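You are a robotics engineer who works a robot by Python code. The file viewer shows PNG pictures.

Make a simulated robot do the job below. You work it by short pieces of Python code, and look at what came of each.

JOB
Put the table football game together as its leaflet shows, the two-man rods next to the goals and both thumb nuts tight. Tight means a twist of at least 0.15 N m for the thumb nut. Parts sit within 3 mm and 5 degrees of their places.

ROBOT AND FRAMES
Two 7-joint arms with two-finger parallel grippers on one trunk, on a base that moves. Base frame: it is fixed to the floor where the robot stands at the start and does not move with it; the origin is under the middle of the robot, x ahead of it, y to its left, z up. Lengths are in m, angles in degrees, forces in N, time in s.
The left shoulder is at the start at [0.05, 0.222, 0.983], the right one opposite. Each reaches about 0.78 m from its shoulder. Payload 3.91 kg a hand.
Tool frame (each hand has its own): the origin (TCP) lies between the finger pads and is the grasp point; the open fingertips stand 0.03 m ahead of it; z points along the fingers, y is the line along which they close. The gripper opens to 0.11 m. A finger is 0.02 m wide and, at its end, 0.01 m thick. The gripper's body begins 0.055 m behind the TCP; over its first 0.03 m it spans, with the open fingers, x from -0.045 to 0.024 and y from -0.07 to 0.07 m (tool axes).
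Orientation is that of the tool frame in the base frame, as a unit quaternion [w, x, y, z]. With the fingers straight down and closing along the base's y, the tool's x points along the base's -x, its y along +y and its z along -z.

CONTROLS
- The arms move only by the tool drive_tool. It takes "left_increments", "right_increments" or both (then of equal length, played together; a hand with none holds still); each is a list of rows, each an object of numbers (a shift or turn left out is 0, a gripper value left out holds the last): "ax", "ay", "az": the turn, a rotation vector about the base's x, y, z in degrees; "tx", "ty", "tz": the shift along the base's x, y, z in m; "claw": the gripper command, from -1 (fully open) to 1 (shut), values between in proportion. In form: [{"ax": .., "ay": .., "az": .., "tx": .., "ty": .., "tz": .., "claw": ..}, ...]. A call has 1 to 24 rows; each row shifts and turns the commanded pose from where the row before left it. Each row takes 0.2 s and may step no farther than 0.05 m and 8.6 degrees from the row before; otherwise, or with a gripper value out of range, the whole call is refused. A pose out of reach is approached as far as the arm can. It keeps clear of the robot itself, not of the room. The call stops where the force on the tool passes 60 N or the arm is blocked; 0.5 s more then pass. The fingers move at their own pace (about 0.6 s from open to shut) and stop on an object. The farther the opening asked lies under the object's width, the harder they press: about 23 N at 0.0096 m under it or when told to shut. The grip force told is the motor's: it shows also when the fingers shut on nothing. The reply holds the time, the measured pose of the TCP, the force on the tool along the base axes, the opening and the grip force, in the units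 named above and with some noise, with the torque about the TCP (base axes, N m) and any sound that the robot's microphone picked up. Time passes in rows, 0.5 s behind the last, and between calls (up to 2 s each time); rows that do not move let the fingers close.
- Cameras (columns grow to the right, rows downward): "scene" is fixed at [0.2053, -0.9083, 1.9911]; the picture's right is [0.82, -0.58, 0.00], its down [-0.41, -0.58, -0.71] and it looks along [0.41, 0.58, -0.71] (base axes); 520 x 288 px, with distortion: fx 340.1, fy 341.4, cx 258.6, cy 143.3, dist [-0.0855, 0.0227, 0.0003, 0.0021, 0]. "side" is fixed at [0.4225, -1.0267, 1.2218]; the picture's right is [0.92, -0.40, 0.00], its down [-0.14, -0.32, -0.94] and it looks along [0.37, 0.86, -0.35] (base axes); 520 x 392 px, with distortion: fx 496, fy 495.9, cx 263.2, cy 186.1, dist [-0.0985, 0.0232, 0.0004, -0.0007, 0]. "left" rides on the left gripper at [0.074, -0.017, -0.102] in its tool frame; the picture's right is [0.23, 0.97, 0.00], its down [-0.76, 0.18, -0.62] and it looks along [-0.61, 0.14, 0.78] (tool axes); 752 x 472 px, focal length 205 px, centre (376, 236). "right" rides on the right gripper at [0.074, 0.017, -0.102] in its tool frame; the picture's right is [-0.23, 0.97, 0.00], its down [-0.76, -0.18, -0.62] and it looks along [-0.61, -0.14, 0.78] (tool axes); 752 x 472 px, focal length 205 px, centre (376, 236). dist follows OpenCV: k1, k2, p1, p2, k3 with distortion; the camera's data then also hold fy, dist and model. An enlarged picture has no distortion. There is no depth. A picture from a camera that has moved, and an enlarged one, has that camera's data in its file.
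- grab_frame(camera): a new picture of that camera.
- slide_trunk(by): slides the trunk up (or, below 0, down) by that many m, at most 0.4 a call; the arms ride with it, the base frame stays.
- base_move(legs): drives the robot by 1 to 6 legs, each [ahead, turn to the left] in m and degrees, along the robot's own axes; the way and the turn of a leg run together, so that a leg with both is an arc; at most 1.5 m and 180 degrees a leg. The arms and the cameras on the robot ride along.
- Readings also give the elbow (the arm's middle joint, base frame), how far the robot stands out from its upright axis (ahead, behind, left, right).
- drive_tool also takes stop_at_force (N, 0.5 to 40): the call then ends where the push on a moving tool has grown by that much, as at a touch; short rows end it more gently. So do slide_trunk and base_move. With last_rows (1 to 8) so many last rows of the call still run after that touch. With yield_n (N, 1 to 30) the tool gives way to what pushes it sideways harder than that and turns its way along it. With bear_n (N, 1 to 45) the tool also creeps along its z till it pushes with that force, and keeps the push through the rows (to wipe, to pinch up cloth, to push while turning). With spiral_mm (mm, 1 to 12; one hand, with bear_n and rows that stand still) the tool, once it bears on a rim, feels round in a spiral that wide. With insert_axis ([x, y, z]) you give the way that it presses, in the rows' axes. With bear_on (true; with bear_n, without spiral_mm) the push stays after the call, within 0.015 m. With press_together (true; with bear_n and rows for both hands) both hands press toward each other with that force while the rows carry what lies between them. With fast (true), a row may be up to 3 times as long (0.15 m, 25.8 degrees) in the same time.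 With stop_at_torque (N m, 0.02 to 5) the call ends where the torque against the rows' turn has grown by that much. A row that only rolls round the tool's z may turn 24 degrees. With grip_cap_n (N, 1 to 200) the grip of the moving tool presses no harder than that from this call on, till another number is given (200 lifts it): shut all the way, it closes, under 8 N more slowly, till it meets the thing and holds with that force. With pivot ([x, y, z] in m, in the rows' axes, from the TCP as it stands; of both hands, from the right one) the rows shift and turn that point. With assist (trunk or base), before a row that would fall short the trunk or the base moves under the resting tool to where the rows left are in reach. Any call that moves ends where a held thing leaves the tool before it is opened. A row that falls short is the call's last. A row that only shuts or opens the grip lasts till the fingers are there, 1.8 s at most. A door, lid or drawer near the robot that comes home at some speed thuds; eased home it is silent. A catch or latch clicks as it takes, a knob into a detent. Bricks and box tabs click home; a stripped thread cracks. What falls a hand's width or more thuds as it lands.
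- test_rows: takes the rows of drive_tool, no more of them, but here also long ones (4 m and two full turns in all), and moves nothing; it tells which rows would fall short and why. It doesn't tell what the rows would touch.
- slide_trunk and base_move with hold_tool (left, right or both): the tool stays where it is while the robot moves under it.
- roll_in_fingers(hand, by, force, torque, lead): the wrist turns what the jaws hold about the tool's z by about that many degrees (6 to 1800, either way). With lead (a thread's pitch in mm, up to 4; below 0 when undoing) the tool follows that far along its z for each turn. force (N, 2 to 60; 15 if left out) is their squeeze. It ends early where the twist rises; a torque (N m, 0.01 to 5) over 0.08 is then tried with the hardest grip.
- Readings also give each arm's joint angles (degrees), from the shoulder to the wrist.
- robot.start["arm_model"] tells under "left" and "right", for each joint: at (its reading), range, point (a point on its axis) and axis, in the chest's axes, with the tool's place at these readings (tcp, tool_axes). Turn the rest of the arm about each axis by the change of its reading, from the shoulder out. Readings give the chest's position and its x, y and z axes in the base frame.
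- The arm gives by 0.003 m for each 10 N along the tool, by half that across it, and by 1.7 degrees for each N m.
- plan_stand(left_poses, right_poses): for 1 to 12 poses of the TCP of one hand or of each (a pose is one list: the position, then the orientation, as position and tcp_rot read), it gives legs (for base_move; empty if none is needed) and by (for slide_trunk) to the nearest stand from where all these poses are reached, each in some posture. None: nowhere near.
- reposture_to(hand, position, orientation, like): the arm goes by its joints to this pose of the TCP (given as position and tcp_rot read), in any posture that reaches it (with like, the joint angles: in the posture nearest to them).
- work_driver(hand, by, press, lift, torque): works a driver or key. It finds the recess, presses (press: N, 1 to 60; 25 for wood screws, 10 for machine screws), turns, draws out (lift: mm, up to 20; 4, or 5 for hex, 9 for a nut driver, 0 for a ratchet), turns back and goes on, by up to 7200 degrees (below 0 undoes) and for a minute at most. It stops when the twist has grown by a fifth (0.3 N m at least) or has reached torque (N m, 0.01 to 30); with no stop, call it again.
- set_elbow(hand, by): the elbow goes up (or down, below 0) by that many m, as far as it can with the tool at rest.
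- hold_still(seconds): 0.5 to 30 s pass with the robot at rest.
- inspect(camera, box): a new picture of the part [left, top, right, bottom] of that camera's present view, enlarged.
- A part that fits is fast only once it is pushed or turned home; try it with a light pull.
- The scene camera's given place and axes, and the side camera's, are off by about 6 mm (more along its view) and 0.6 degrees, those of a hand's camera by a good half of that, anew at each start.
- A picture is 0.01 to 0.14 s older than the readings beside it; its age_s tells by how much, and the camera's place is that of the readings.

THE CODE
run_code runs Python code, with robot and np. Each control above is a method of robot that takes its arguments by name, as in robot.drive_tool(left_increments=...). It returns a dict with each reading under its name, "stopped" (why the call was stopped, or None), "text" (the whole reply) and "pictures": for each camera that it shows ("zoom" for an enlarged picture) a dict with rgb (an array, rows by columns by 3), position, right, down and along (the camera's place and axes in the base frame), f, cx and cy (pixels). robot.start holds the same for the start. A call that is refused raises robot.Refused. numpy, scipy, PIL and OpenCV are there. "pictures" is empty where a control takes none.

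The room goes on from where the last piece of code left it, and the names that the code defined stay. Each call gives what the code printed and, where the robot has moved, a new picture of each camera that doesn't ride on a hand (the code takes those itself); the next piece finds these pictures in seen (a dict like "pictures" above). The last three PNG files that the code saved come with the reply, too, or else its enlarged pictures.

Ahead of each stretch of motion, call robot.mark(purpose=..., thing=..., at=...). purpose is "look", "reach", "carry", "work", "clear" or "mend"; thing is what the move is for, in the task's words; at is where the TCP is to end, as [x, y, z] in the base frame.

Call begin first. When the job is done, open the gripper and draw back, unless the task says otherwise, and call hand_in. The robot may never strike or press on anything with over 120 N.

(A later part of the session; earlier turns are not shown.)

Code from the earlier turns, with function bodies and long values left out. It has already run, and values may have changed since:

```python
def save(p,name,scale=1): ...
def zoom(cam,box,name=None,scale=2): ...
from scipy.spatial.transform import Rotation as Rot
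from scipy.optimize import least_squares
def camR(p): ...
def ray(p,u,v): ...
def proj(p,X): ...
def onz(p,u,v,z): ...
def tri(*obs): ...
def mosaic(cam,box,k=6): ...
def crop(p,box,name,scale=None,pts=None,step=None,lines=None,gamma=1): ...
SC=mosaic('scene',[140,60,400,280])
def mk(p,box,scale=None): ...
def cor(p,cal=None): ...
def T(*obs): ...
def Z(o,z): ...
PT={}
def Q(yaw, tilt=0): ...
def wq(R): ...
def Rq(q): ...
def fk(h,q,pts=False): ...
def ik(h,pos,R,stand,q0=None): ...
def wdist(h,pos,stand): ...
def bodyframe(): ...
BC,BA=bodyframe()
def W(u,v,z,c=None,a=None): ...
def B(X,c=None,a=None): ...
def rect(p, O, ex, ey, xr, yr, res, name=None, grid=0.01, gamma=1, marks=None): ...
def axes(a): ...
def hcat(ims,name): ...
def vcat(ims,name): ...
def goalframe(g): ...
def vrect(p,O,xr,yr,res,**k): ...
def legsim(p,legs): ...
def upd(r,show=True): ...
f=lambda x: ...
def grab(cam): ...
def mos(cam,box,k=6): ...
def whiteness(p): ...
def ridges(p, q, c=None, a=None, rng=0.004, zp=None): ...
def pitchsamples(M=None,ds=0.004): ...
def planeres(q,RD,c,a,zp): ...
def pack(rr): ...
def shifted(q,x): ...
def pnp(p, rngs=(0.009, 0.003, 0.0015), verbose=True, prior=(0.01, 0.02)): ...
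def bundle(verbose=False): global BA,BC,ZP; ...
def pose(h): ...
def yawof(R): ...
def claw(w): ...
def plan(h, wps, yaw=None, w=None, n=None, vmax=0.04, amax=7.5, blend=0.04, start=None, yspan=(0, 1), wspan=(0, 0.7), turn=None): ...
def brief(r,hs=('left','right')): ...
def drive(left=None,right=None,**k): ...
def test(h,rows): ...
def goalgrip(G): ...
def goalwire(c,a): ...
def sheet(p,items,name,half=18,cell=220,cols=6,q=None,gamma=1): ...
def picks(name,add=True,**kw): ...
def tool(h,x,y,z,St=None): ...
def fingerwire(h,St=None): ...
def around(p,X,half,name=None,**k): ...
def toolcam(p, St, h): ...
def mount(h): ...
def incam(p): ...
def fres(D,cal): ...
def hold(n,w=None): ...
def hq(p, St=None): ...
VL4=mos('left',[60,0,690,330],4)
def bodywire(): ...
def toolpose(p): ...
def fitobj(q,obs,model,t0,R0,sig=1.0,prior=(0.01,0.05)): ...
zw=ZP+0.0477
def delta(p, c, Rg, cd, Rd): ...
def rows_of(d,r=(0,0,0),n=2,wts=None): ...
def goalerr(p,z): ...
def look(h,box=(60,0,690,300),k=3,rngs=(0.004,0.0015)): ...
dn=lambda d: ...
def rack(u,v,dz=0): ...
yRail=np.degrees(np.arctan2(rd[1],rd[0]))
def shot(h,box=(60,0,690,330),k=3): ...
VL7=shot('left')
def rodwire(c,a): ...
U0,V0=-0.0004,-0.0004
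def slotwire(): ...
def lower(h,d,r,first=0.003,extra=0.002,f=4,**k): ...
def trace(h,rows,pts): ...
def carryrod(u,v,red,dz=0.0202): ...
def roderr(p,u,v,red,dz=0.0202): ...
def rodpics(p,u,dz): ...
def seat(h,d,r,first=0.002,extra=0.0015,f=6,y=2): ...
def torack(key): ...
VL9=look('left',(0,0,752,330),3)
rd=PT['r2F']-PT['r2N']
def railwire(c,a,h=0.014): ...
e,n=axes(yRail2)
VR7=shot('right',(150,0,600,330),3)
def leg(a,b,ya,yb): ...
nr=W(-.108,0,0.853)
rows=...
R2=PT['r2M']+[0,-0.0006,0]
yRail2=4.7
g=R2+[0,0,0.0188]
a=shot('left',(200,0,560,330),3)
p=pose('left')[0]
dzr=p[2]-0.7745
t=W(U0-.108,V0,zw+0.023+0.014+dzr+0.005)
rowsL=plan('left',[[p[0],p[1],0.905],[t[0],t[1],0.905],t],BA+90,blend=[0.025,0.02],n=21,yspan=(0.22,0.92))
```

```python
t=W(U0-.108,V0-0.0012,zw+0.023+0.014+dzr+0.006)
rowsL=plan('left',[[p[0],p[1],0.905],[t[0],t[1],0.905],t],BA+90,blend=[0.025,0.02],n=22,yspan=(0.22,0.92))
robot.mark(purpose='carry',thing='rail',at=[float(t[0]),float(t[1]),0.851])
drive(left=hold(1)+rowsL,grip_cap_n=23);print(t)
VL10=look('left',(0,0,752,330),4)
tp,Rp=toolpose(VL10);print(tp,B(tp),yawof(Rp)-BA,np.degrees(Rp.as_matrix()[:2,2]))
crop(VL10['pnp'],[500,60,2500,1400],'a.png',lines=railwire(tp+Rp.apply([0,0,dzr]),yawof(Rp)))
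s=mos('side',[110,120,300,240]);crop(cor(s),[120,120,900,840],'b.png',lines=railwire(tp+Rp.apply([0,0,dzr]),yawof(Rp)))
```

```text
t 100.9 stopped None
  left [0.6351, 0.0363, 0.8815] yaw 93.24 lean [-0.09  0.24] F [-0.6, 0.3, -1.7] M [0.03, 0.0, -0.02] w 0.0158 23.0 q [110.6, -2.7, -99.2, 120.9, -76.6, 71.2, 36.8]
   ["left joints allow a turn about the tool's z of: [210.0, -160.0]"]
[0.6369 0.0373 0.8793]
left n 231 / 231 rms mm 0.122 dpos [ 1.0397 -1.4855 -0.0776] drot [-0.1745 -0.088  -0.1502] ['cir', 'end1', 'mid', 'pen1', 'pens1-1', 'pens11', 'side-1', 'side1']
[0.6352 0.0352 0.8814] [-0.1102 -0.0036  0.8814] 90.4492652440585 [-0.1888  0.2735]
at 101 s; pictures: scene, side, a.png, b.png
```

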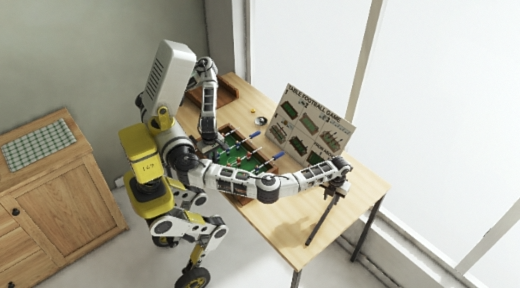

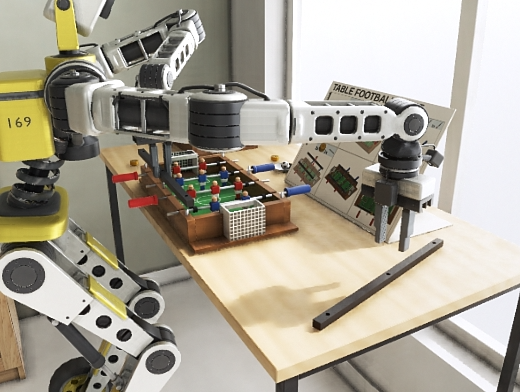

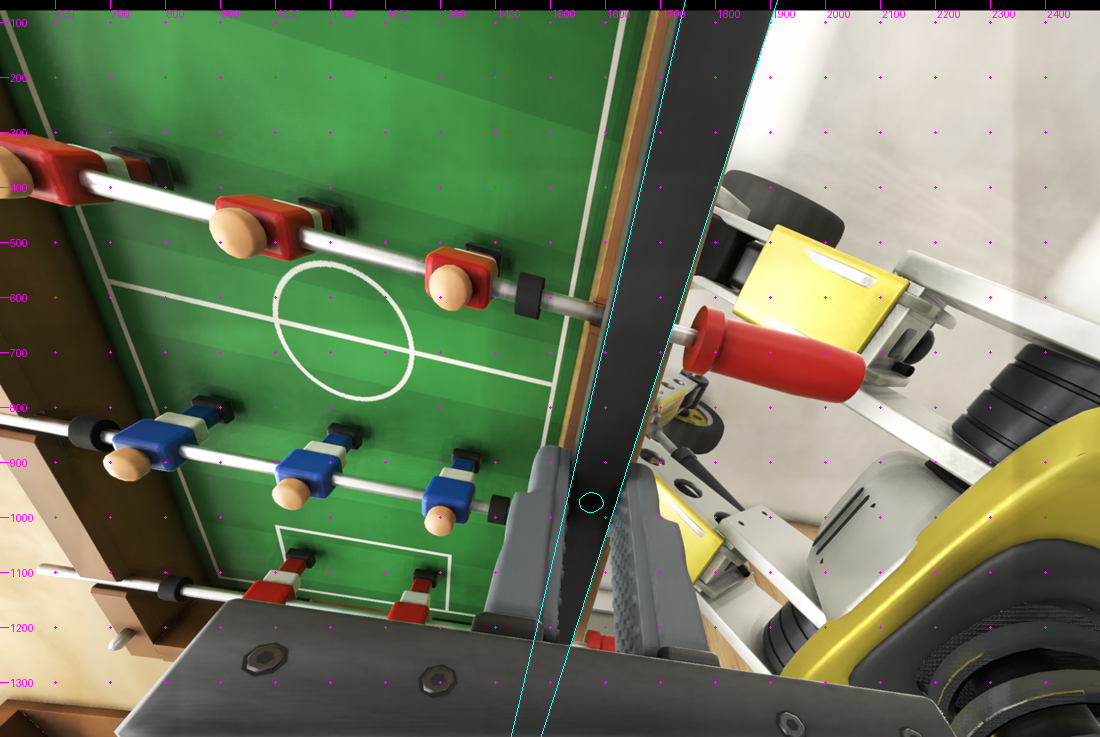

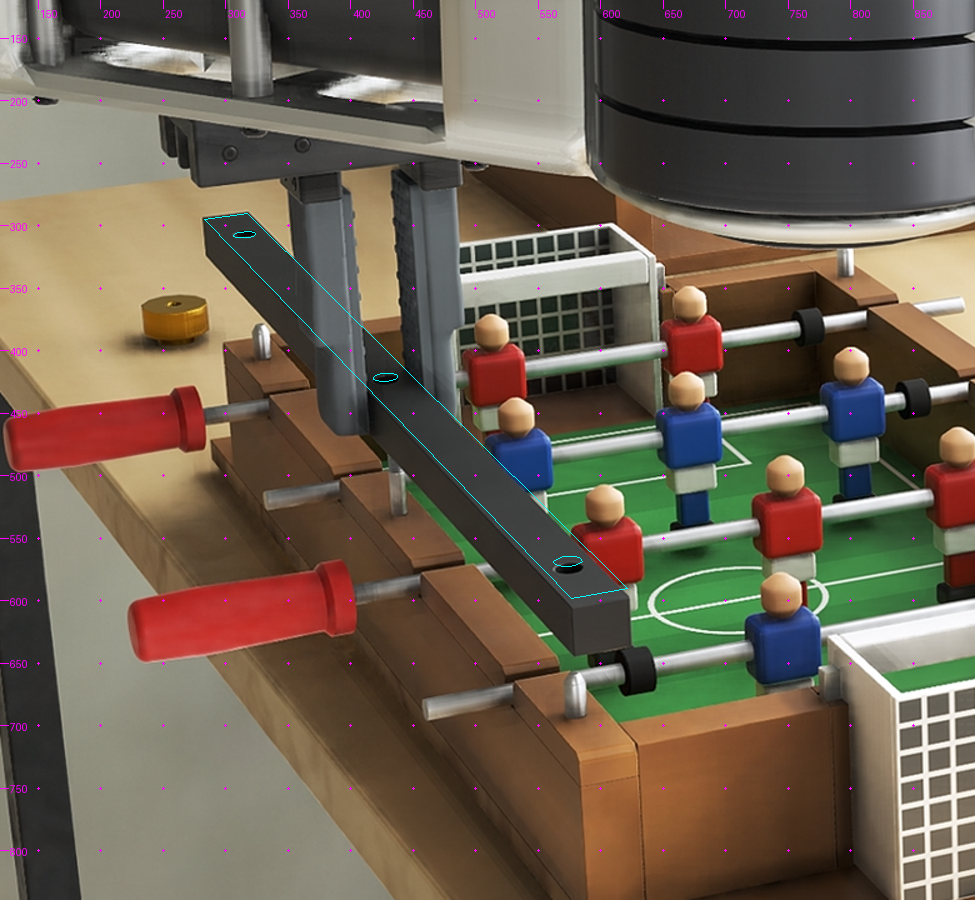

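```python
RM=dict(h0=(0,0,0),hp=(.17,0,0),hm=(-.17,0,0),cpp=(.195,.008,0),cpm=(.195,-.008,0),cmp=(-.195,.008,0),cmm=(-.195,-.008,0),bpp=(.195,.008,.014),bpm=(.195,-.008,.014))
c0=tp+Rp.apply([0,0,dzr]);items=[(k,c0+Rp.apply(v)) for k,v in RM.items()]
pins=[('pinR',W(U0-.108,V0-.17,zw+.012)),('pinL',W(U0-.108,V0+.17,zw+.012)),('stud',W(U0-.108,V0,zw))]
sheet(s,items+pins,'a.png',half=16,gamma=.7)
sc=mos('scene',[175,115,262,205]);sheet(sc,items+pins,'b.png',half=12,gamma=.7)
q=VL10['pnp'];ex=Rp.apply([1,0,0]);ey=Rp.apply([0,1,0])
rect(q,c0,-ex,ey,(-.1,.04),(-.02,.02),.0001,'c.png',grid=.005,gamma=.5)
```

```text
at 101 s; pictures: a.png, b.png, c.png
```

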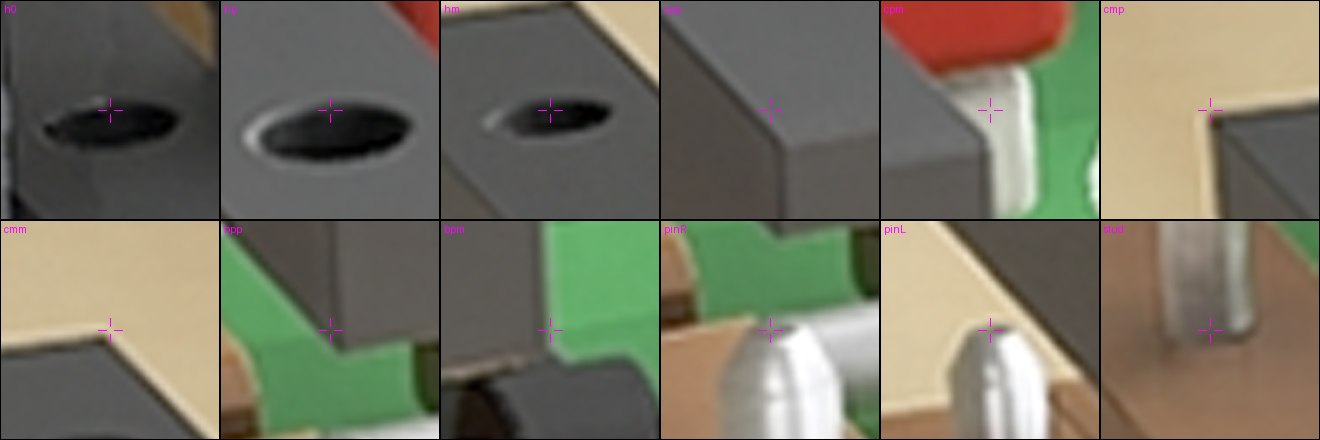

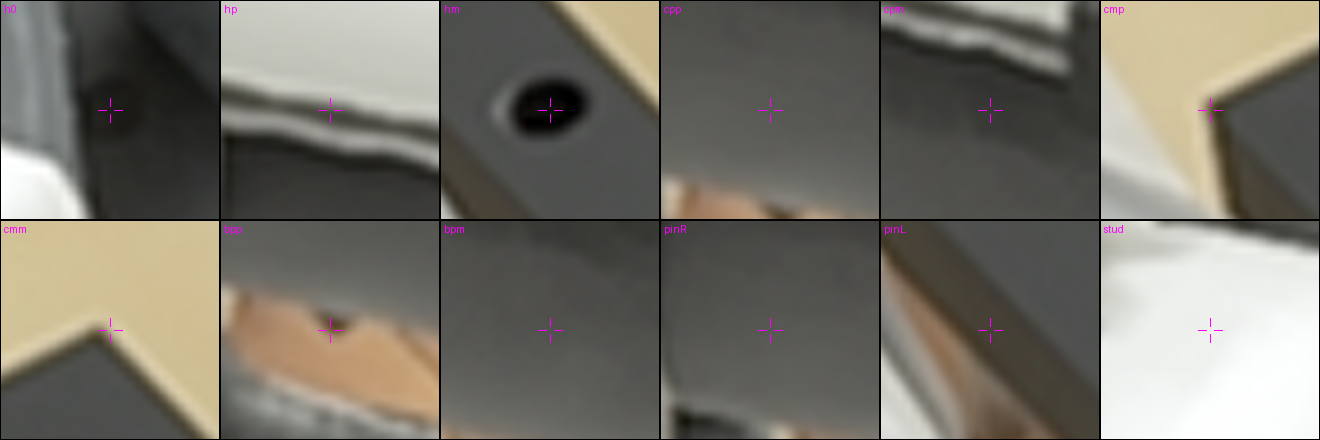

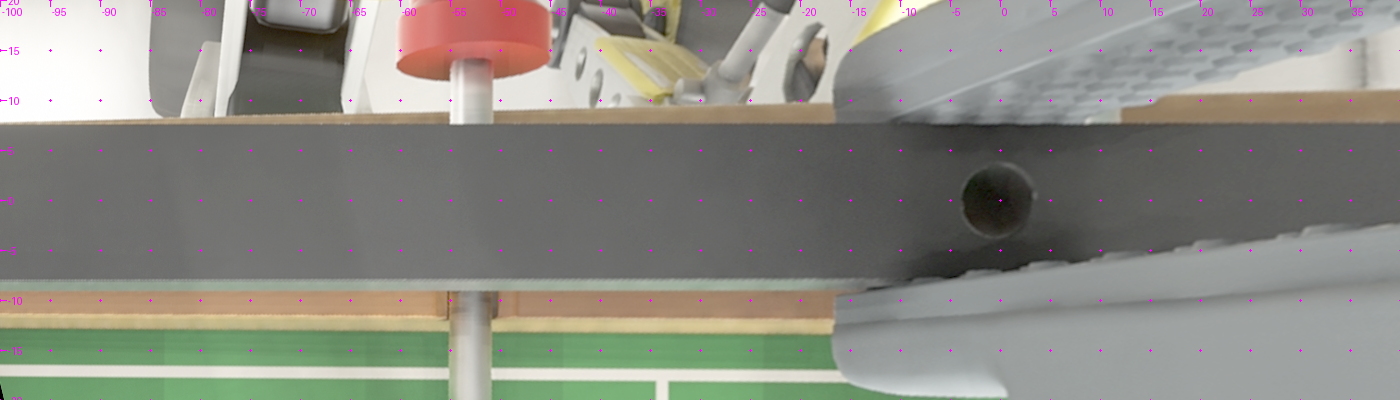

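```python
def fitmulti(obs,model,t0,R0,prior=(0.003,0.01),lines=()):
    # obs: list of (camera, key, u, v, sigma); lines: (camera, model point a, model point b, u, v, sigma)
    def f(x):
        R=Rot.from_rotvec(x[3:])*R0; t=t0+x[:3]
        r=[(proj(q,t+R.apply(model[k]))[0]-[u,v])/sg for q,k,u,v,sg in obs]
        for q,a,b,u,v,sg in lines:
            A,Bq=proj(q,t+R.apply([a,b])); n=(Bq-A)/np.linalg.norm(Bq-A); r.append([(n[0]*(v-A[1])-n[1]*(u-A[0]))/sg])
        return np.concatenate(r+[x[:3]/prior[0],x[3:]/prior[1]])
    s=least_squares(f,np.zeros(6),x_scale=1e-3); print('  res',s.fun[:-6].round(1))
    return t0+s.x[:3],Rot.from_rotvec(s.x[3:])*R0
def ob(o,q,sg): return [(q,k,u,v,sg) for k,(p,u,v) in o.items()]
o1=picks('a.png',add=False,h0=(110,123),hp=(328,131),hm=(547,118));o2=picks('b.png',add=False,hm=(541,108))
pp=picks('a.png',add=False,pinR=(780,329),pinL=(996,330),stud=(1208,328))
for (k,X) in pins: print(k,B(Z(pp[k],X[2])),B(X))
hp=proj(q,c0+Rp.apply([0.0002,0.00005,0]))[0];he=proj(q,c0+Rp.apply([0.09,-0.00005,0]))[0]
cR,RR=fitmulti(ob(o1,cor(s),0.7)+ob(o2,cor(sc),0.7)+[(q,'h0',hp[0],hp[1],1.0)],RM,c0,Rp,lines=[(q,(0,0,0),(0.1,0,0),he[0],he[1],1.0)])
def railrep(c,R,u):
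    for x in(.17,0,-.17): print('   hole bottom',B(c+R.apply([x,0,0.014]))-[U0+u,V0,zw])
railrep(cR,RR,-.108);print(Rp.inv().apply(cR-tp),np.degrees((Rp.inv()*RR).as_rotvec()))
```

```text
pinR [-0.1079 -0.1705  0.8323] [-0.1084 -0.1704  0.8323]
pinL [-0.1081  0.1695  0.8323] [-0.1084  0.1696  0.8323]
stud [-0.1084 -0.      0.8203] [-0.1084 -0.0004  0.8203]
  res [-0.7 -0.  -0.1 -0.  -0.2 -0.3  0.9  0.7 -0.3 -0.   0.1]
   hole bottom [-0.0006 -0.1727  0.0291]
   hole bottom [-0.002  -0.0027  0.0303]
   hole bottom [-0.0034  0.1673  0.0315]
[-0.0004  0.0001  0.0168] [ 0.     -0.1185 -0.0229]
at 101 s; pictures: none, as the robot has not moved
```

```python
INR=(Rp.inv().apply(cR-tp),Rp.inv()*RR)
def railerr(p,u,yaw,hb):
    t,R=toolpose(p);c=t+R.apply(INR[0]);Rr=R*INR[1];railrep(c,Rr,u)
    d,r=delta(p,c,Rr,W(U0+u+0.0002,V0+0.0001,zw+0.014+hb),Q(yaw));print('move',d*1000,r);return d,r
d,r=railerr(VL10,-.108,BA+90,0.0262)
drive(left=rows_of(d*[0.85,0.85,1],r,2))
VL11=look('left',(100,0,600,330),3);d,r=railerr(VL11,-.108,BA+90,0.025)
```

```text
hole bottom [-0.0006 -0.1727  0.0291]
   hole bottom [-0.002  -0.0027  0.0303]
   hole bottom [-0.0034  0.1673  0.0315]
move [ 1.9399  3.0829 -4.0676] [-0.3926 -0.1941 -0.4724]
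t 101.6 stopped None
  left [0.6369, 0.0404, 0.8752] yaw 92.75 lean [ 0.01 -0.49] F [0.3, 0.1, -1.5] M [-0.01, 0.01, -0.02] w 0.0158 22.1 q [110.2, -1.8, -100.1, 122.0, -78.0, 70.3, 36.5]
   ["left joints allow a turn about the tool's z of: [210.0, -160.0]"]
left n 228 / 228 rms mm 0.124 dpos [ 0.1313 -1.4972  1.1292] drot [-0.029  -0.1786 -0.094 ] ['cir', 'end1', 'mid', 'pen1', 'pens1-1', 'pens11', 'side-1', 'side1']
   hole bottom [ 0.0001 -0.1697  0.0267]
   hole bottom [0.0002 0.0003 0.0258]
   hole bottom [0.0004 0.1703 0.0249]
move [-0.073  -0.3405 -0.8034] [ 0.3175 -0.066   0.0657]
at 102 s; pictures: scene, side, 699_zoom.png, 700_zoom.png, 701_zoom.png
```

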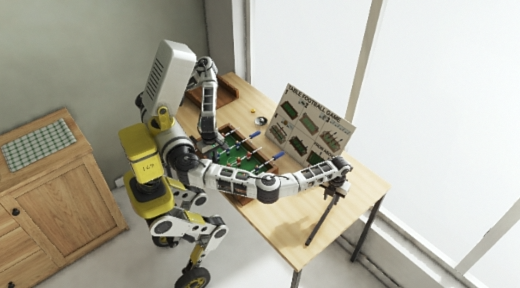

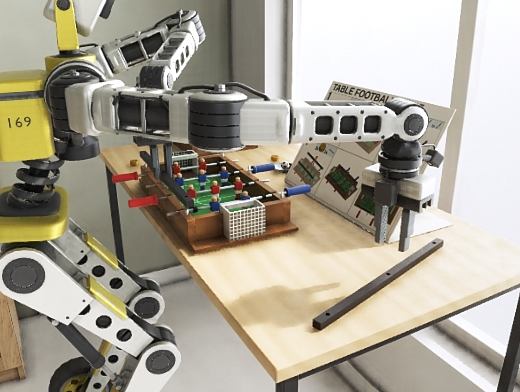

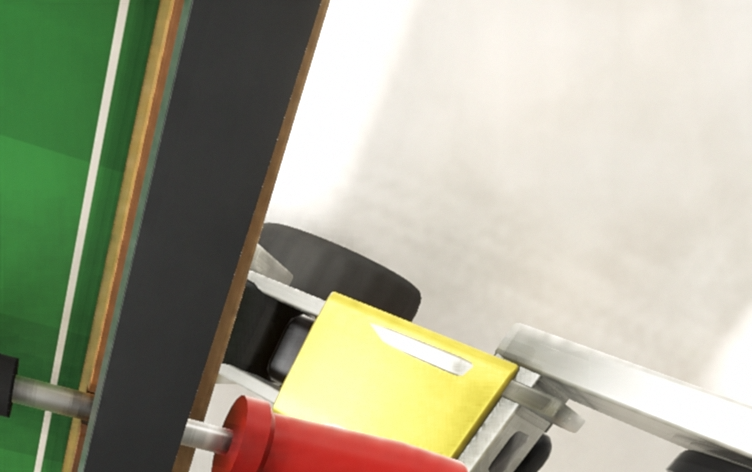

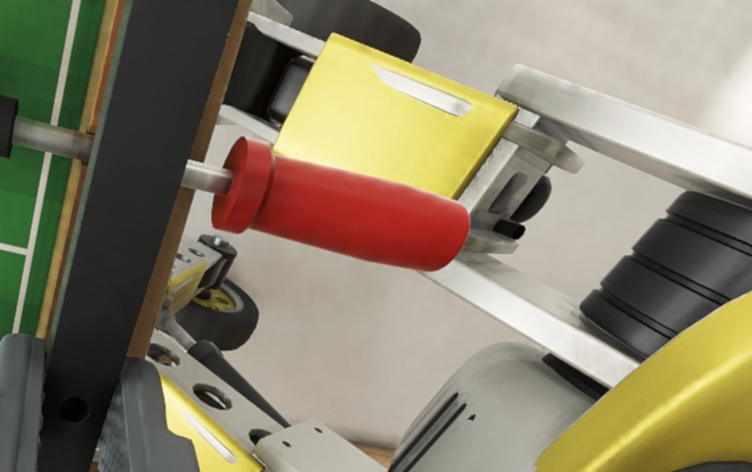

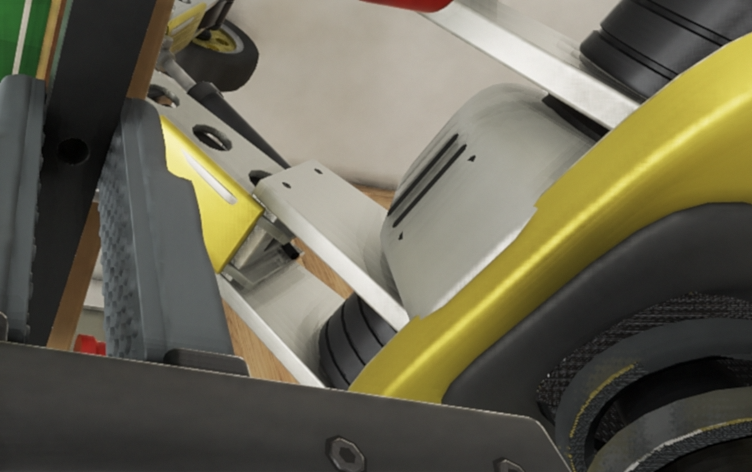

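```python
drive(left=rows_of([0,0,-0.028],[0.15,0,0],n=9),stop_at_force=7,yield_n=2.5)
VL11=look('left',(100,0,600,330),3);d,r=railerr(VL11,-.108,BA+90,0.0)
s=mos('side',[110,130,300,240]);crop(cor(s),[120,120,900,780],'b.png')
around(VL11['pnp'],W(-.108,0,zw+.014),(250,200),'a.png',gamma=.6)
```

```text
t 104.3 stopped stopped in row 9 (left hand): the force on the tool changed by as much as was asked; the commanded pose now lies on the row's line, as far along as the tool got
  left [0.6366, 0.0401, 0.851] yaw 92.59 lean [ 0.17 -0.16] F [0.1, -0.2, -0.3] M [-0.01, 0.01, -0.02] w 0.0158 22.8 q [107.8, -3.3, -103.9, 121.7, -82.1, 68.1, 37.9]
   ["left joints allow a turn about the tool's z of: [210.0, -160.0]", "stopped in row 9 (left hand): the force on the tool changed by as much as was asked; the commanded pose now lies on the row's line, as far along as the tool got"]
left n 188 / 188 rms mm 0.126 dpos [ 0.992  -1.4153 -0.1392] drot [-0.0903  0.0045 -0.2008] ['cir', 'end1', 'mid', 'pen1', 'pens1-1', 'pens11', 'side-1', 'side1']
   hole bottom [ 0.0001 -0.1698  0.0003]
   hole bottom [0.0002 0.0002 0.    ]
   hole bottom [ 0.0002  0.1702 -0.0002]
move [ 0.0073 -0.1275 -0.0312] [ 0.0839 -0.0523  0.0263]
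at 104 s; pictures: scene, side, b.png, a.png
```

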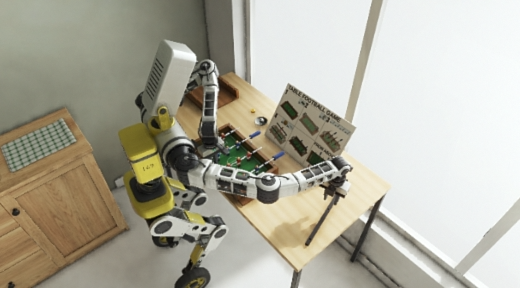

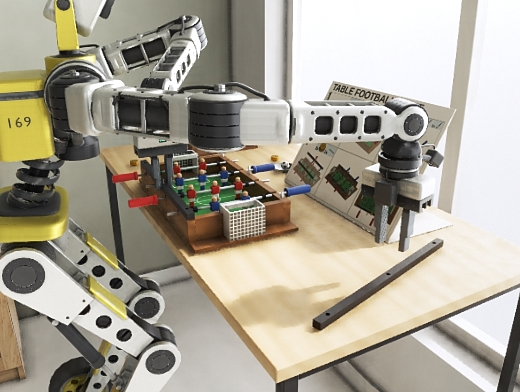

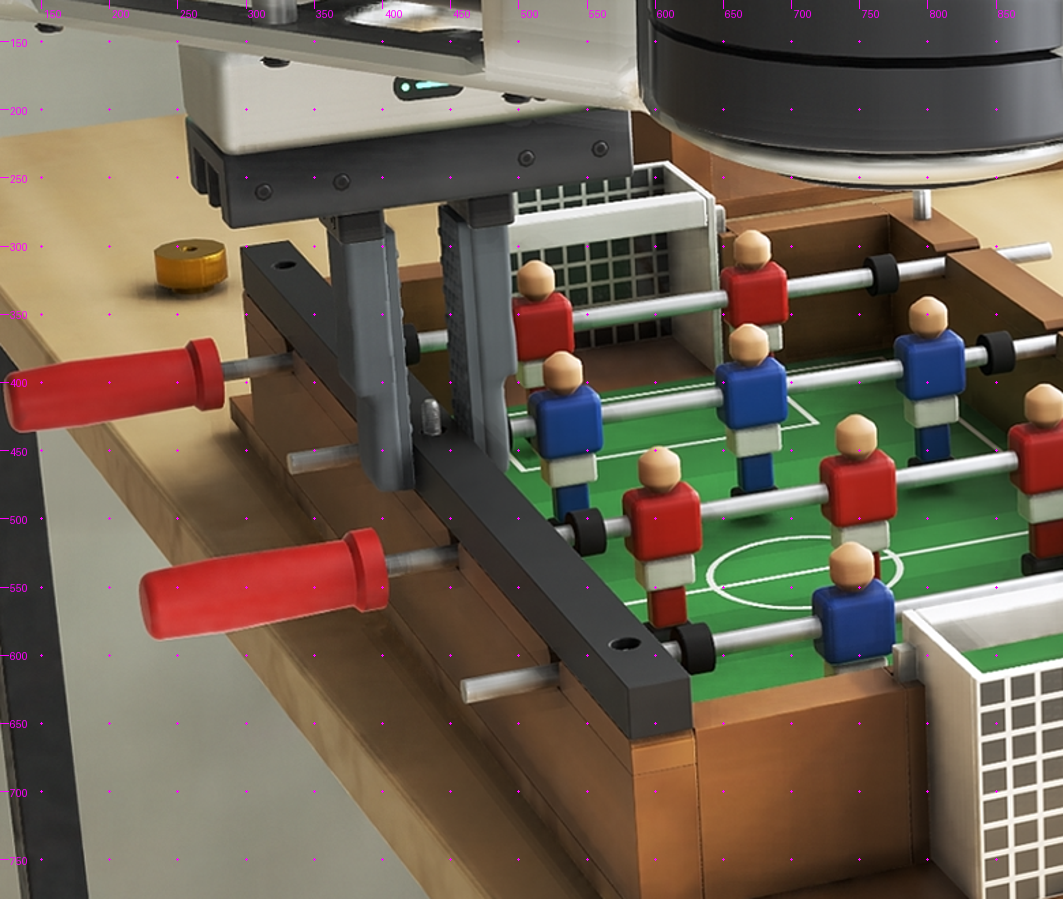

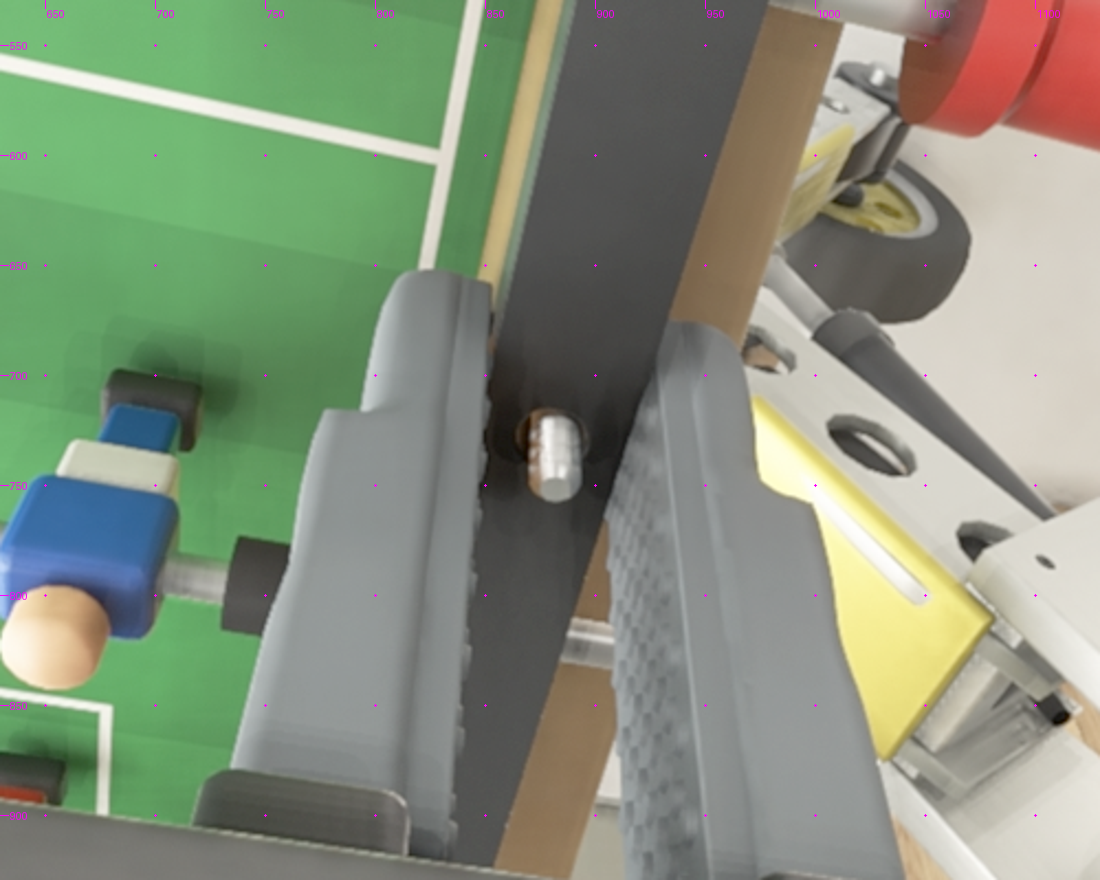

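```python
robot.mark(purpose='clear',thing='rail',at=[0.6366,0.04,0.91])
drive(left=hold(2,0.04))
p=pose('left')[0];N2=PT['nut2'].copy();gN=N2+[0,0,0.0197]
rowsL=plan('left',[[p[0],p[1],0.905],[gN[0],gN[1],0.885],gN+[0,0,0.028]],BA+90,blend=[0.025,0.03],n=18)
gR=PT['r1M']+[0,0,0.0198]
rr=plan('right',[gR],yRail-180,n=7);rowsR=hold(18-7)+rr
test('left',rowsL)
robot.mark(purpose='reach',thing='rail and thumb nut',at=[float(x) for x in gR])
drive(left=rowsL,right=rowsR);print(gN,gR)
VR8=shot('right',(200,0,560,330),3);crop(cor(VR8),[60,60,1140,1050],'a.png',lines=railwire(PT['r1M'],yRail))
VN=shot('left',(250,60,500,300),6)
def circ(c,r,R=None): return [np.array(c)+r*(R.apply([np.cos(t),np.sin(t),0]) if R else np.array([np.cos(t),np.sin(t),0])) for t in np.linspace(0,2*np.pi,37)]
rect(cor(VN),N2,[1,0,0],[0,1,0],(-.025,.025),(-.025,.025),.00007,'b.png',grid=.005)
```

```text
t 105.0 stopped None
  left [0.6365, 0.0402, 0.8509] yaw 92.59 lean [ 0.17 -0.16] F [1.4, 0.3, 0.6] M [0.0, 0.0, -0.01] w 0.0396 0.1 q [107.8, -3.3, -103.9, 121.7, -82.1, 68.1, 37.9]
   ["left joints allow a turn about the tool's z of: [210.0, -160.0]"]
left 18 every row is in reach
t 109.1 stopped None
  left [1.0399, 0.2973, 0.8226] yaw 93.24 lean [-0.16 -0.  ] F [-0.2, 0.1, 0.5] M [0.01, -0.04, 0.0] w 0.0396 0.0 q [91.3, 24.7, -105.1, 50.1, -79.5, 79.8, -58.6]
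  right [0.9255, -0.4207, 0.7937] yaw -159.27 lean [0.11 0.02] F [-0.6, -0.2, 1.0] M [-0.03, -0.02, -0.03] w 0.0361 0.1 q [82.6, 51.3, -93.7, 44.9, -86.6, 79.9, -31.1]
   ["left joints allow a turn about the tool's z of: [110.0, -230.0]", "right joints allow a turn about the tool's z of: [200.0, -140.0]"]
[1.0393 0.2993 0.795 ] [ 0.9254 -0.4218  0.7945]
at 109 s; pictures: scene, side, a.png, b.png
```

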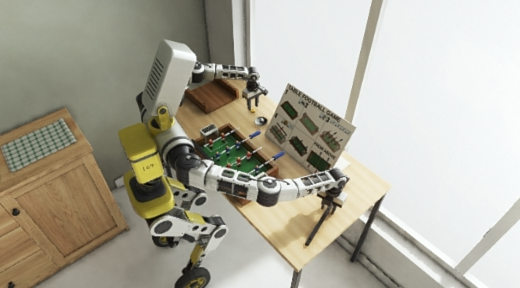

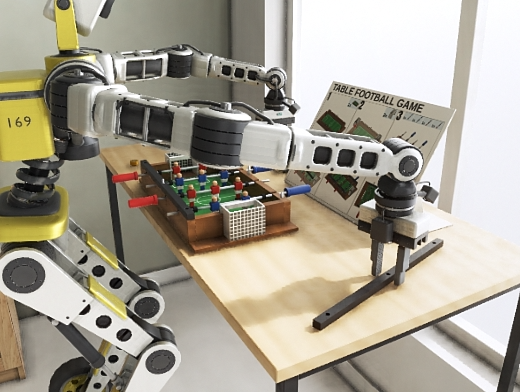

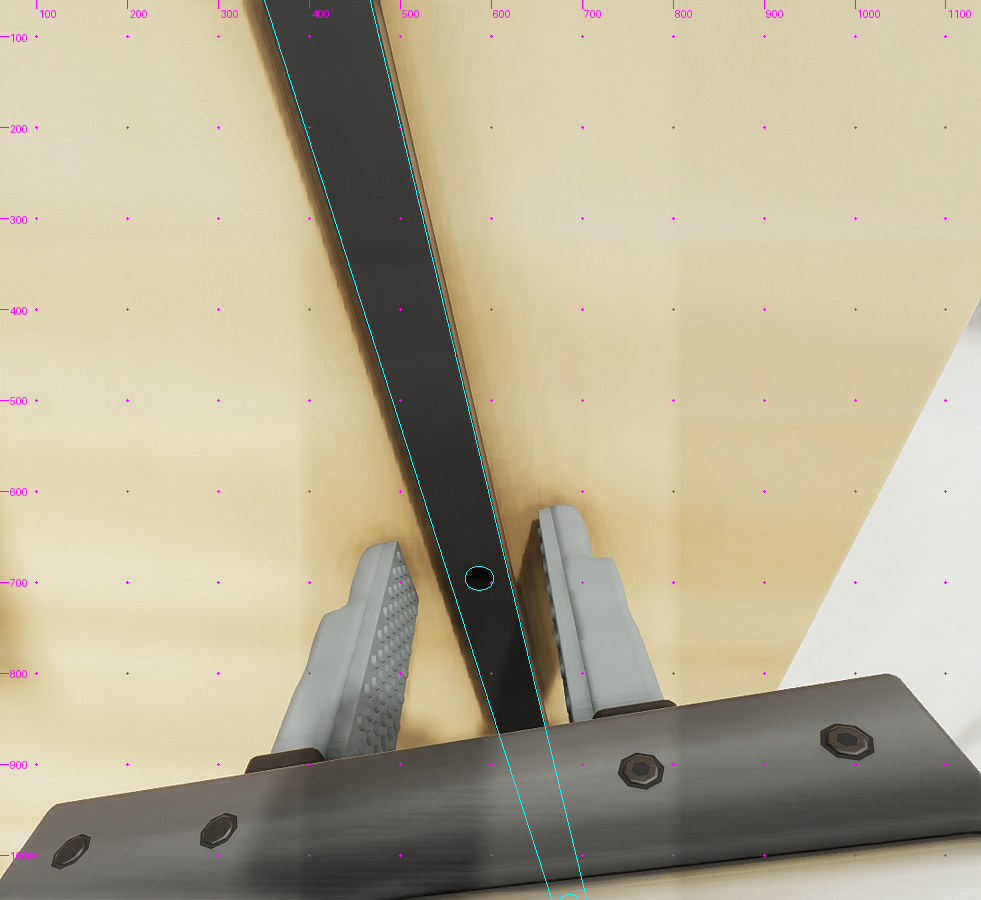

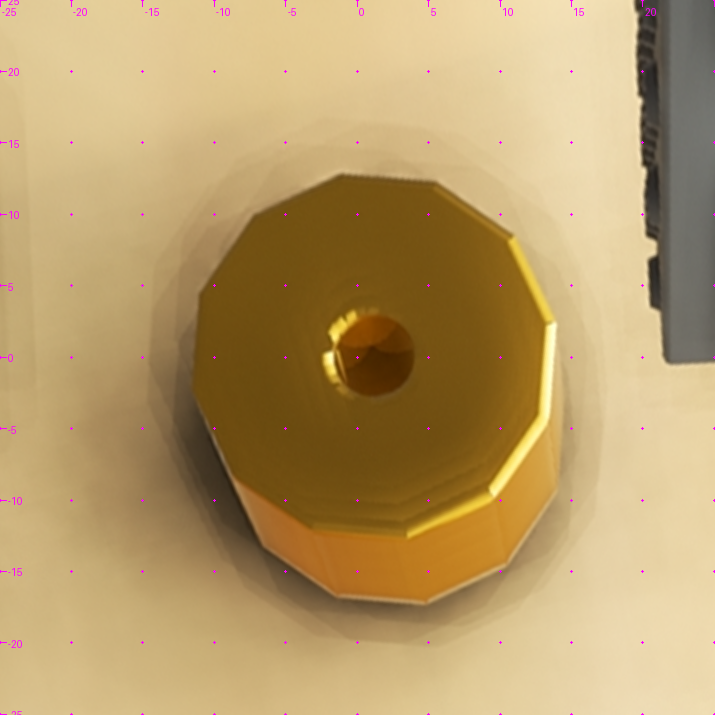

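```python
robot.mark(purpose='reach',thing='rail',at=[float(x) for x in gR])
drive(right=hold(2,0.0),grip_cap_n=7)
p=pose('right')[0];dzr=p[2]-0.7747;print(dzr)
t=W(U0+.108,V0,zw+0.023+0.014+dzr+0.006)
rowsR=plan('right',[[p[0],p[1],0.90],[0.825,-0.36,0.908],[t[0]-0.003,t[1]-0.01,0.908],t],BA-90,blend=[0.03,0.08,0.02],n=23,yspan=(0.25,0.88))
test('right',rowsR);tr=trace('right',rowsR,[[0.195,0,0.033],[-0.195,0,0.033]])
lb=np.array([1.013,-0.306,0.762]);ln=np.cross(np.array([0.9791,0.1131,0.7642])-[1.0138,-0.304,0.7624],np.array([1.1613,-0.2919,1.0246])-[1.0138,-0.304,0.7624]);ln/=-np.linalg.norm(ln)*np.sign(ln[0])
print(np.c_[tr,(tr[:,4:7]-lb)@ln].round(3))
```

```text
t 111.1 stopped None
  right [0.9255, -0.4207, 0.7939] yaw -159.27 lean [0.23 0.04] F [-0.3, 0.2, 0.0] M [-0.02, 0.03, 0.04] w 0.016 7.4 q [82.7, 51.3, -93.7, 45.0, -86.6, 79.9, -31.1]
   ["right joints allow a turn about the tool's z of: [200.0, -140.0]"]
0.019199999999999995
right 23 every row is in reach
[[   0.926   -0.421    0.8   -159.267    1.108   -0.352    0.768    0.743   -0.49     0.766   -0.076]
 [   0.926   -0.421    0.818 -159.267    1.108   -0.352    0.786    0.743   -0.49     0.784   -0.067]
 [   0.926   -0.421    0.848 -159.267    1.108   -0.352    0.816    0.743   -0.49     0.815   -0.052]
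 [   0.925   -0.42     0.879 -159.267    1.107   -0.351    0.846    0.743   -0.489    0.845   -0.037]
 [   0.909   -0.411    0.9   -159.267    1.091   -0.341    0.868    0.726   -0.48     0.866   -0.013]
 [   0.883   -0.395    0.903 -159.267    1.065   -0.326    0.871    0.701   -0.464    0.87     0.01 ]
 [   0.858   -0.377    0.905 -155.653    1.036   -0.297    0.873    0.681   -0.458    0.872    0.034]
 [   0.841   -0.353    0.907 -150.092    1.01    -0.255    0.874    0.672   -0.45     0.873    0.054]
 [   0.832   -0.324    0.908 -144.532    0.991   -0.211    0.875    0.673   -0.437    0.874    0.068]
 [   0.829   -0.294    0.908 -138.971    0.977   -0.166    0.876    0.682   -0.422    0.874    0.077]
 [   0.831   -0.263    0.908 -133.411    0.965   -0.122    0.875    0.697   -0.405    0.875    0.084]
 [   0.833   -0.233    0.908 -127.85     0.952   -0.079    0.875    0.713   -0.387    0.875    0.091]
 [   0.835   -0.203    0.908 -122.29     0.939   -0.038    0.875    0.731   -0.368    0.875    0.1  ]
 [   0.836   -0.173    0.908 -116.729    0.924    0.001    0.875    0.749   -0.347    0.875    0.11 ]
 [   0.838   -0.142    0.908 -111.169    0.909    0.039    0.875    0.768   -0.324    0.875    0.12 ]
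 [   0.84    -0.112    0.908 -105.608    0.893    0.076    0.875    0.788   -0.3      0.875    0.132]
 [   0.842   -0.082    0.908 -100.048    0.876    0.11     0.875    0.808   -0.274    0.875    0.143]
 [   0.844   -0.052    0.908  -94.487    0.859    0.143    0.875    0.829   -0.246    0.875    0.156]
 [   0.846   -0.021    0.908  -88.927    0.842    0.173    0.875    0.849   -0.216    0.875    0.168]
 [   0.848    0.009    0.908  -87.103    0.838    0.204    0.875    0.857   -0.186    0.875    0.17 ]
 [   0.85     0.038    0.903  -87.103    0.84     0.233    0.87     0.86    -0.157    0.87     0.163]
 [   0.852    0.047    0.888  -87.103    0.842    0.242    0.855    0.862   -0.148    0.855    0.153]
 [   0.853    0.049    0.882  -87.103    0.843    0.244    0.849    0.862   -0.145    0.849    0.15 ]]
at 111 s; pictures: scene, side
```

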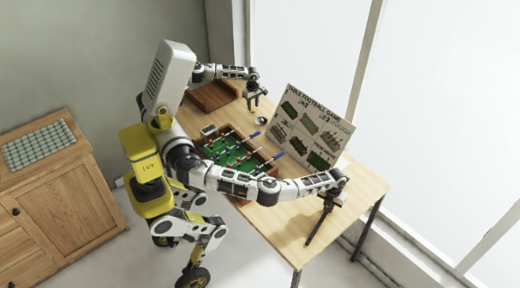

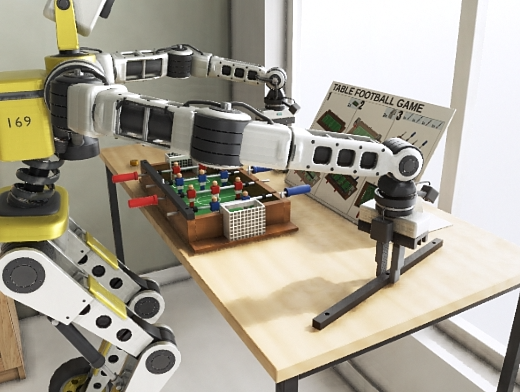

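```python
rowsR=plan('right',[[p[0],p[1],0.90],[0.82,-0.40,0.908],[t[0]-0.003,t[1]-0.01,0.908],t],BA-90,blend=[0.03,0.06,0.02],n=23,yspan=(0.27,0.88))
tr=trace('right',rowsR,[[0.195,0,0.033]]);print(np.c_[tr,(tr[:,4:7]-lb)@ln].round(3)[3:10])
robot.mark(purpose='carry',thing='rail',at=[float(t[0]),float(t[1]),0.854])
drive(right=hold(1)+rowsR,grip_cap_n=23);print(t)
VR10=look('right',(60,0,690,330),4)
tp,Rp=toolpose(VR10);print(tp,B(tp),yawof(Rp)-BA,np.degrees(Rp.as_matrix()[:2,2]))
c0=tp+Rp.apply([0,0,dzr]);items=[(k,c0+Rp.apply(v)) for k,v in RM.items()]+[('bmp',c0+Rp.apply([-.195,.008,.014])),('bmm',c0+Rp.apply([-.195,-.008,.014]))]
pins=[('pinR',W(U0+.108,V0-.17,zw+.012)),('pinL',W(U0+.108,V0+.17,zw+.012)),('stud',W(U0+.108,V0,zw))]
s=mos('side',[190,120,310,230]);sheet(s,items+pins,'a.png',half=16,gamma=.7)
sc=mos('scene',[205,105,295,185]);sheet(sc,items+pins,'b.png',half=12,gamma=.7)
q=VR10['pnp'];ex=Rp.apply([1,0,0]);ey=Rp.apply([0,1,0])
rect(q,c0,-ex,ey,(-.1,.04),(-.02,.02),.0001,'c.png',grid=.005,gamma=.5)
```

```text
[[   0.924   -0.42     0.882 -159.267    1.106   -0.351    0.85    -0.035]
 [   0.902   -0.416    0.901 -159.267    1.084   -0.347    0.869   -0.006]
 [   0.871   -0.41     0.904 -159.267    1.054   -0.341    0.872    0.021]
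 [   0.843   -0.397    0.906 -157.9      1.024   -0.324    0.874    0.047]
 [   0.827   -0.371    0.908 -152.158    0.999   -0.28     0.875    0.066]
 [   0.824   -0.339    0.908 -146.415    0.987   -0.231    0.876    0.073]
 [   0.826   -0.308    0.908 -140.672    0.977   -0.184    0.876    0.078]]
t 116.3 stopped None
  right [0.8522, 0.0498, 0.8821] yaw -87.32 lean [ 0.17 -0.32] F [0.0, -0.8, -1.6] M [-0.01, -0.02, -0.03] w 0.0158 22.5 q [93.5, 19.7, -91.7, 95.9, -87.0, 89.4, -20.5]
   ["right joints allow a turn about the tool's z of: [190.0, -150.0]"]
[0.8525 0.0494 0.8825]
right n 191 / 191 rms mm 0.119 dpos [-0.0921  1.129   0.2087] drot [ 0.0629 -0.0064  0.0059] ['cir', 'mid', 'pen-1', 'pen1', 'pens-1-1', 'pens1-1', 'pens11', 'side-1']
[0.8523 0.05   0.8836] [0.1074 0.0002 0.8836] -90.22651922956757 [ 0.224  -0.3117]
at 116 s; pictures: scene, side, a.png, b.png, c.png
```

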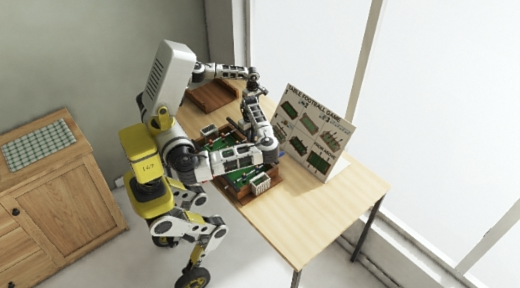

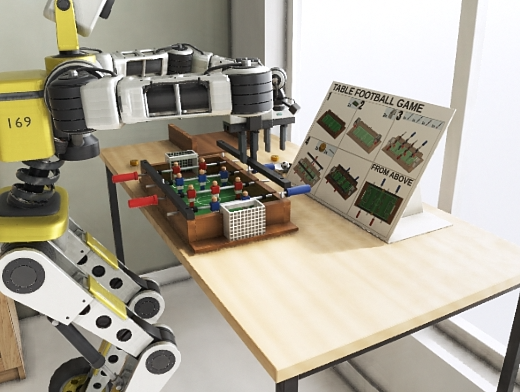

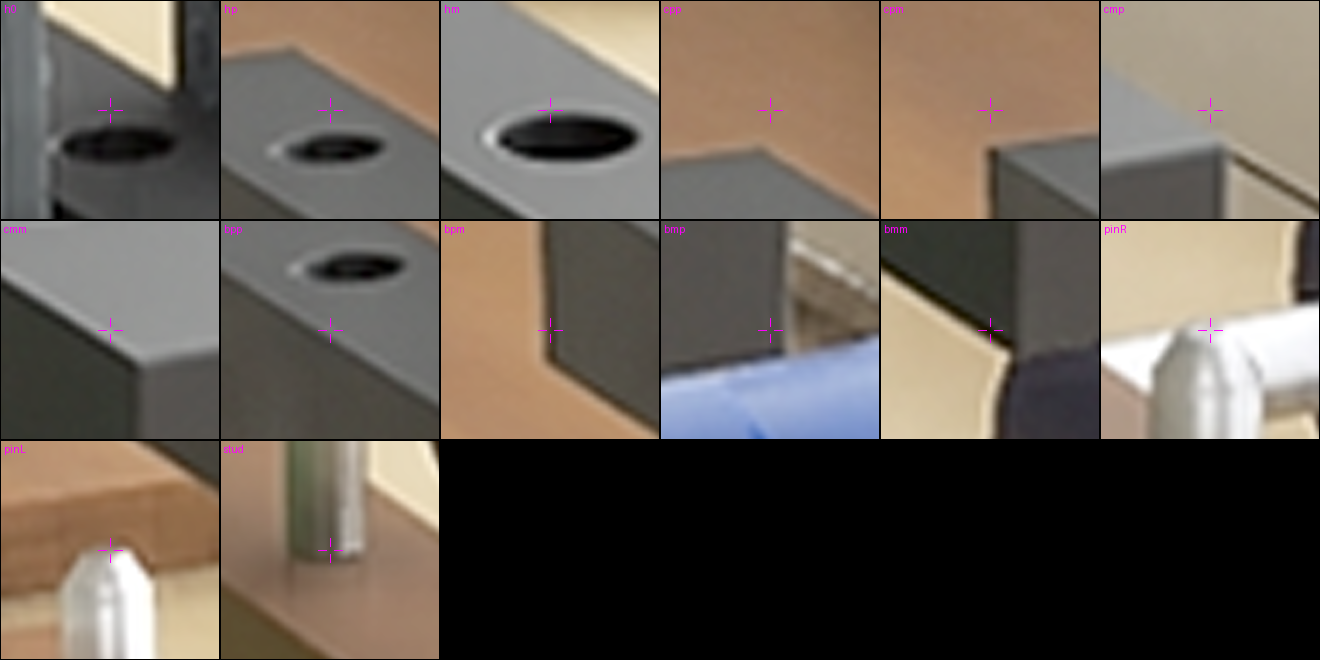

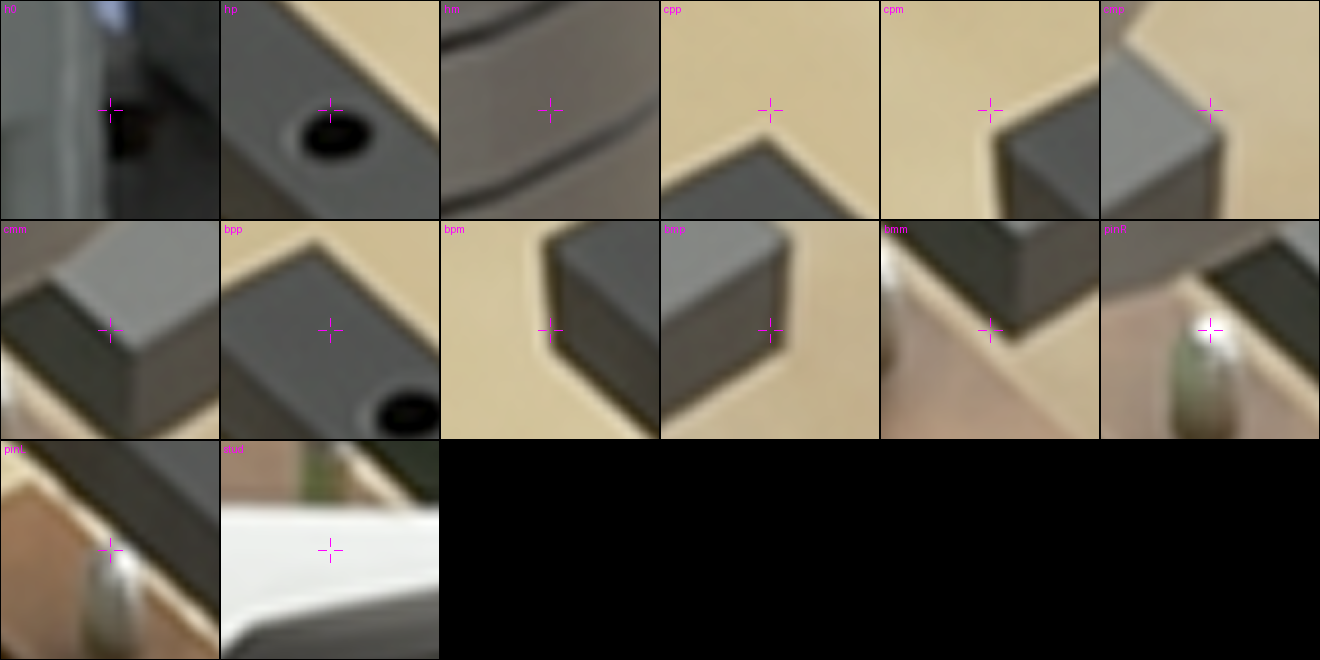

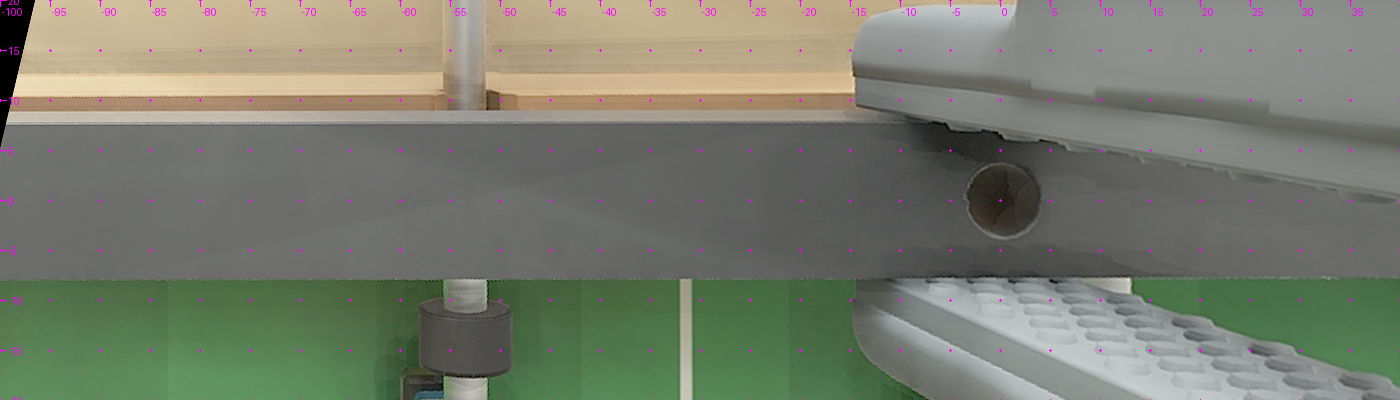

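```python
o1=picks('a.png',add=False,h0=(112,145),hp=(325,149),hm=(559,138));o2=picks('b.png',add=False,hp=(330,135),cmm=(133,350),cmp=(1225,131))
pp=picks('a.png',add=False,pinR=(1206,329),pinL=(107,549),stud=(326,549))
for (k,X) in pins: print(k,B(Z(pp[k],X[2])),B(X))
hp=proj(q,c0+Rp.apply([-0.0003,0.0,0]))[0];he=proj(q,c0+Rp.apply([0.09,-0.0001,0]))[0]
cR,RR=fitmulti(ob(o1,cor(s),0.7)+ob(o2,cor(sc),0.8)+[(q,'h0',hp[0],hp[1],1.0)],RM,c0,Rp,lines=[(q,(0,0,0),(0.1,0,0),he[0],he[1],1.0)])
INR=(Rp.inv().apply(cR-tp),Rp.inv()*RR);print(INR[0],np.degrees(INR[1].as_rotvec()))
def railerr(p,u,yaw,hb,du=0.0):
    t,R=toolpose(p);c=t+R.apply(INR[0]);Rr=R*INR[1];railrep(c,Rr,u)
    d,r=delta(p,c,Rr,W(U0+u+du,V0+0.0001,zw+0.014+hb),Q(yaw));print('move',d*1000,r);return d,r
d,r=railerr(VR10,.108,BA-90,0.026,-0.0002)
```

```text
pinR [ 0.1075 -0.1702  0.8323] [ 0.1076 -0.1704  0.8323]
pinL [0.1075 0.1699 0.8323] [0.1076 0.1696 0.8323]
stud [ 0.1075 -0.0001  0.8203] [ 0.1076 -0.0004  0.8203]
  res [ 0.7 -0.2  0.9 -0.1  0.8  0.2  0.5  0.5 -0.6 -0.4 -1.6 -0.3 -0.2 -0.3  0.6]
[-0.0013 -0.0003  0.0209] [ 0.0115 -0.1706 -0.1221]
   hole bottom [-0.0001  0.1691  0.0269]
   hole bottom [-0.0004 -0.0009  0.0284]
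   hole bottom [-0.0007 -0.1709  0.0299]
move [ 0.2535  0.7552 -2.3792] [0.4825 0.2211 0.1042]
at 116 s; pictures: none, as the robot has not moved
```

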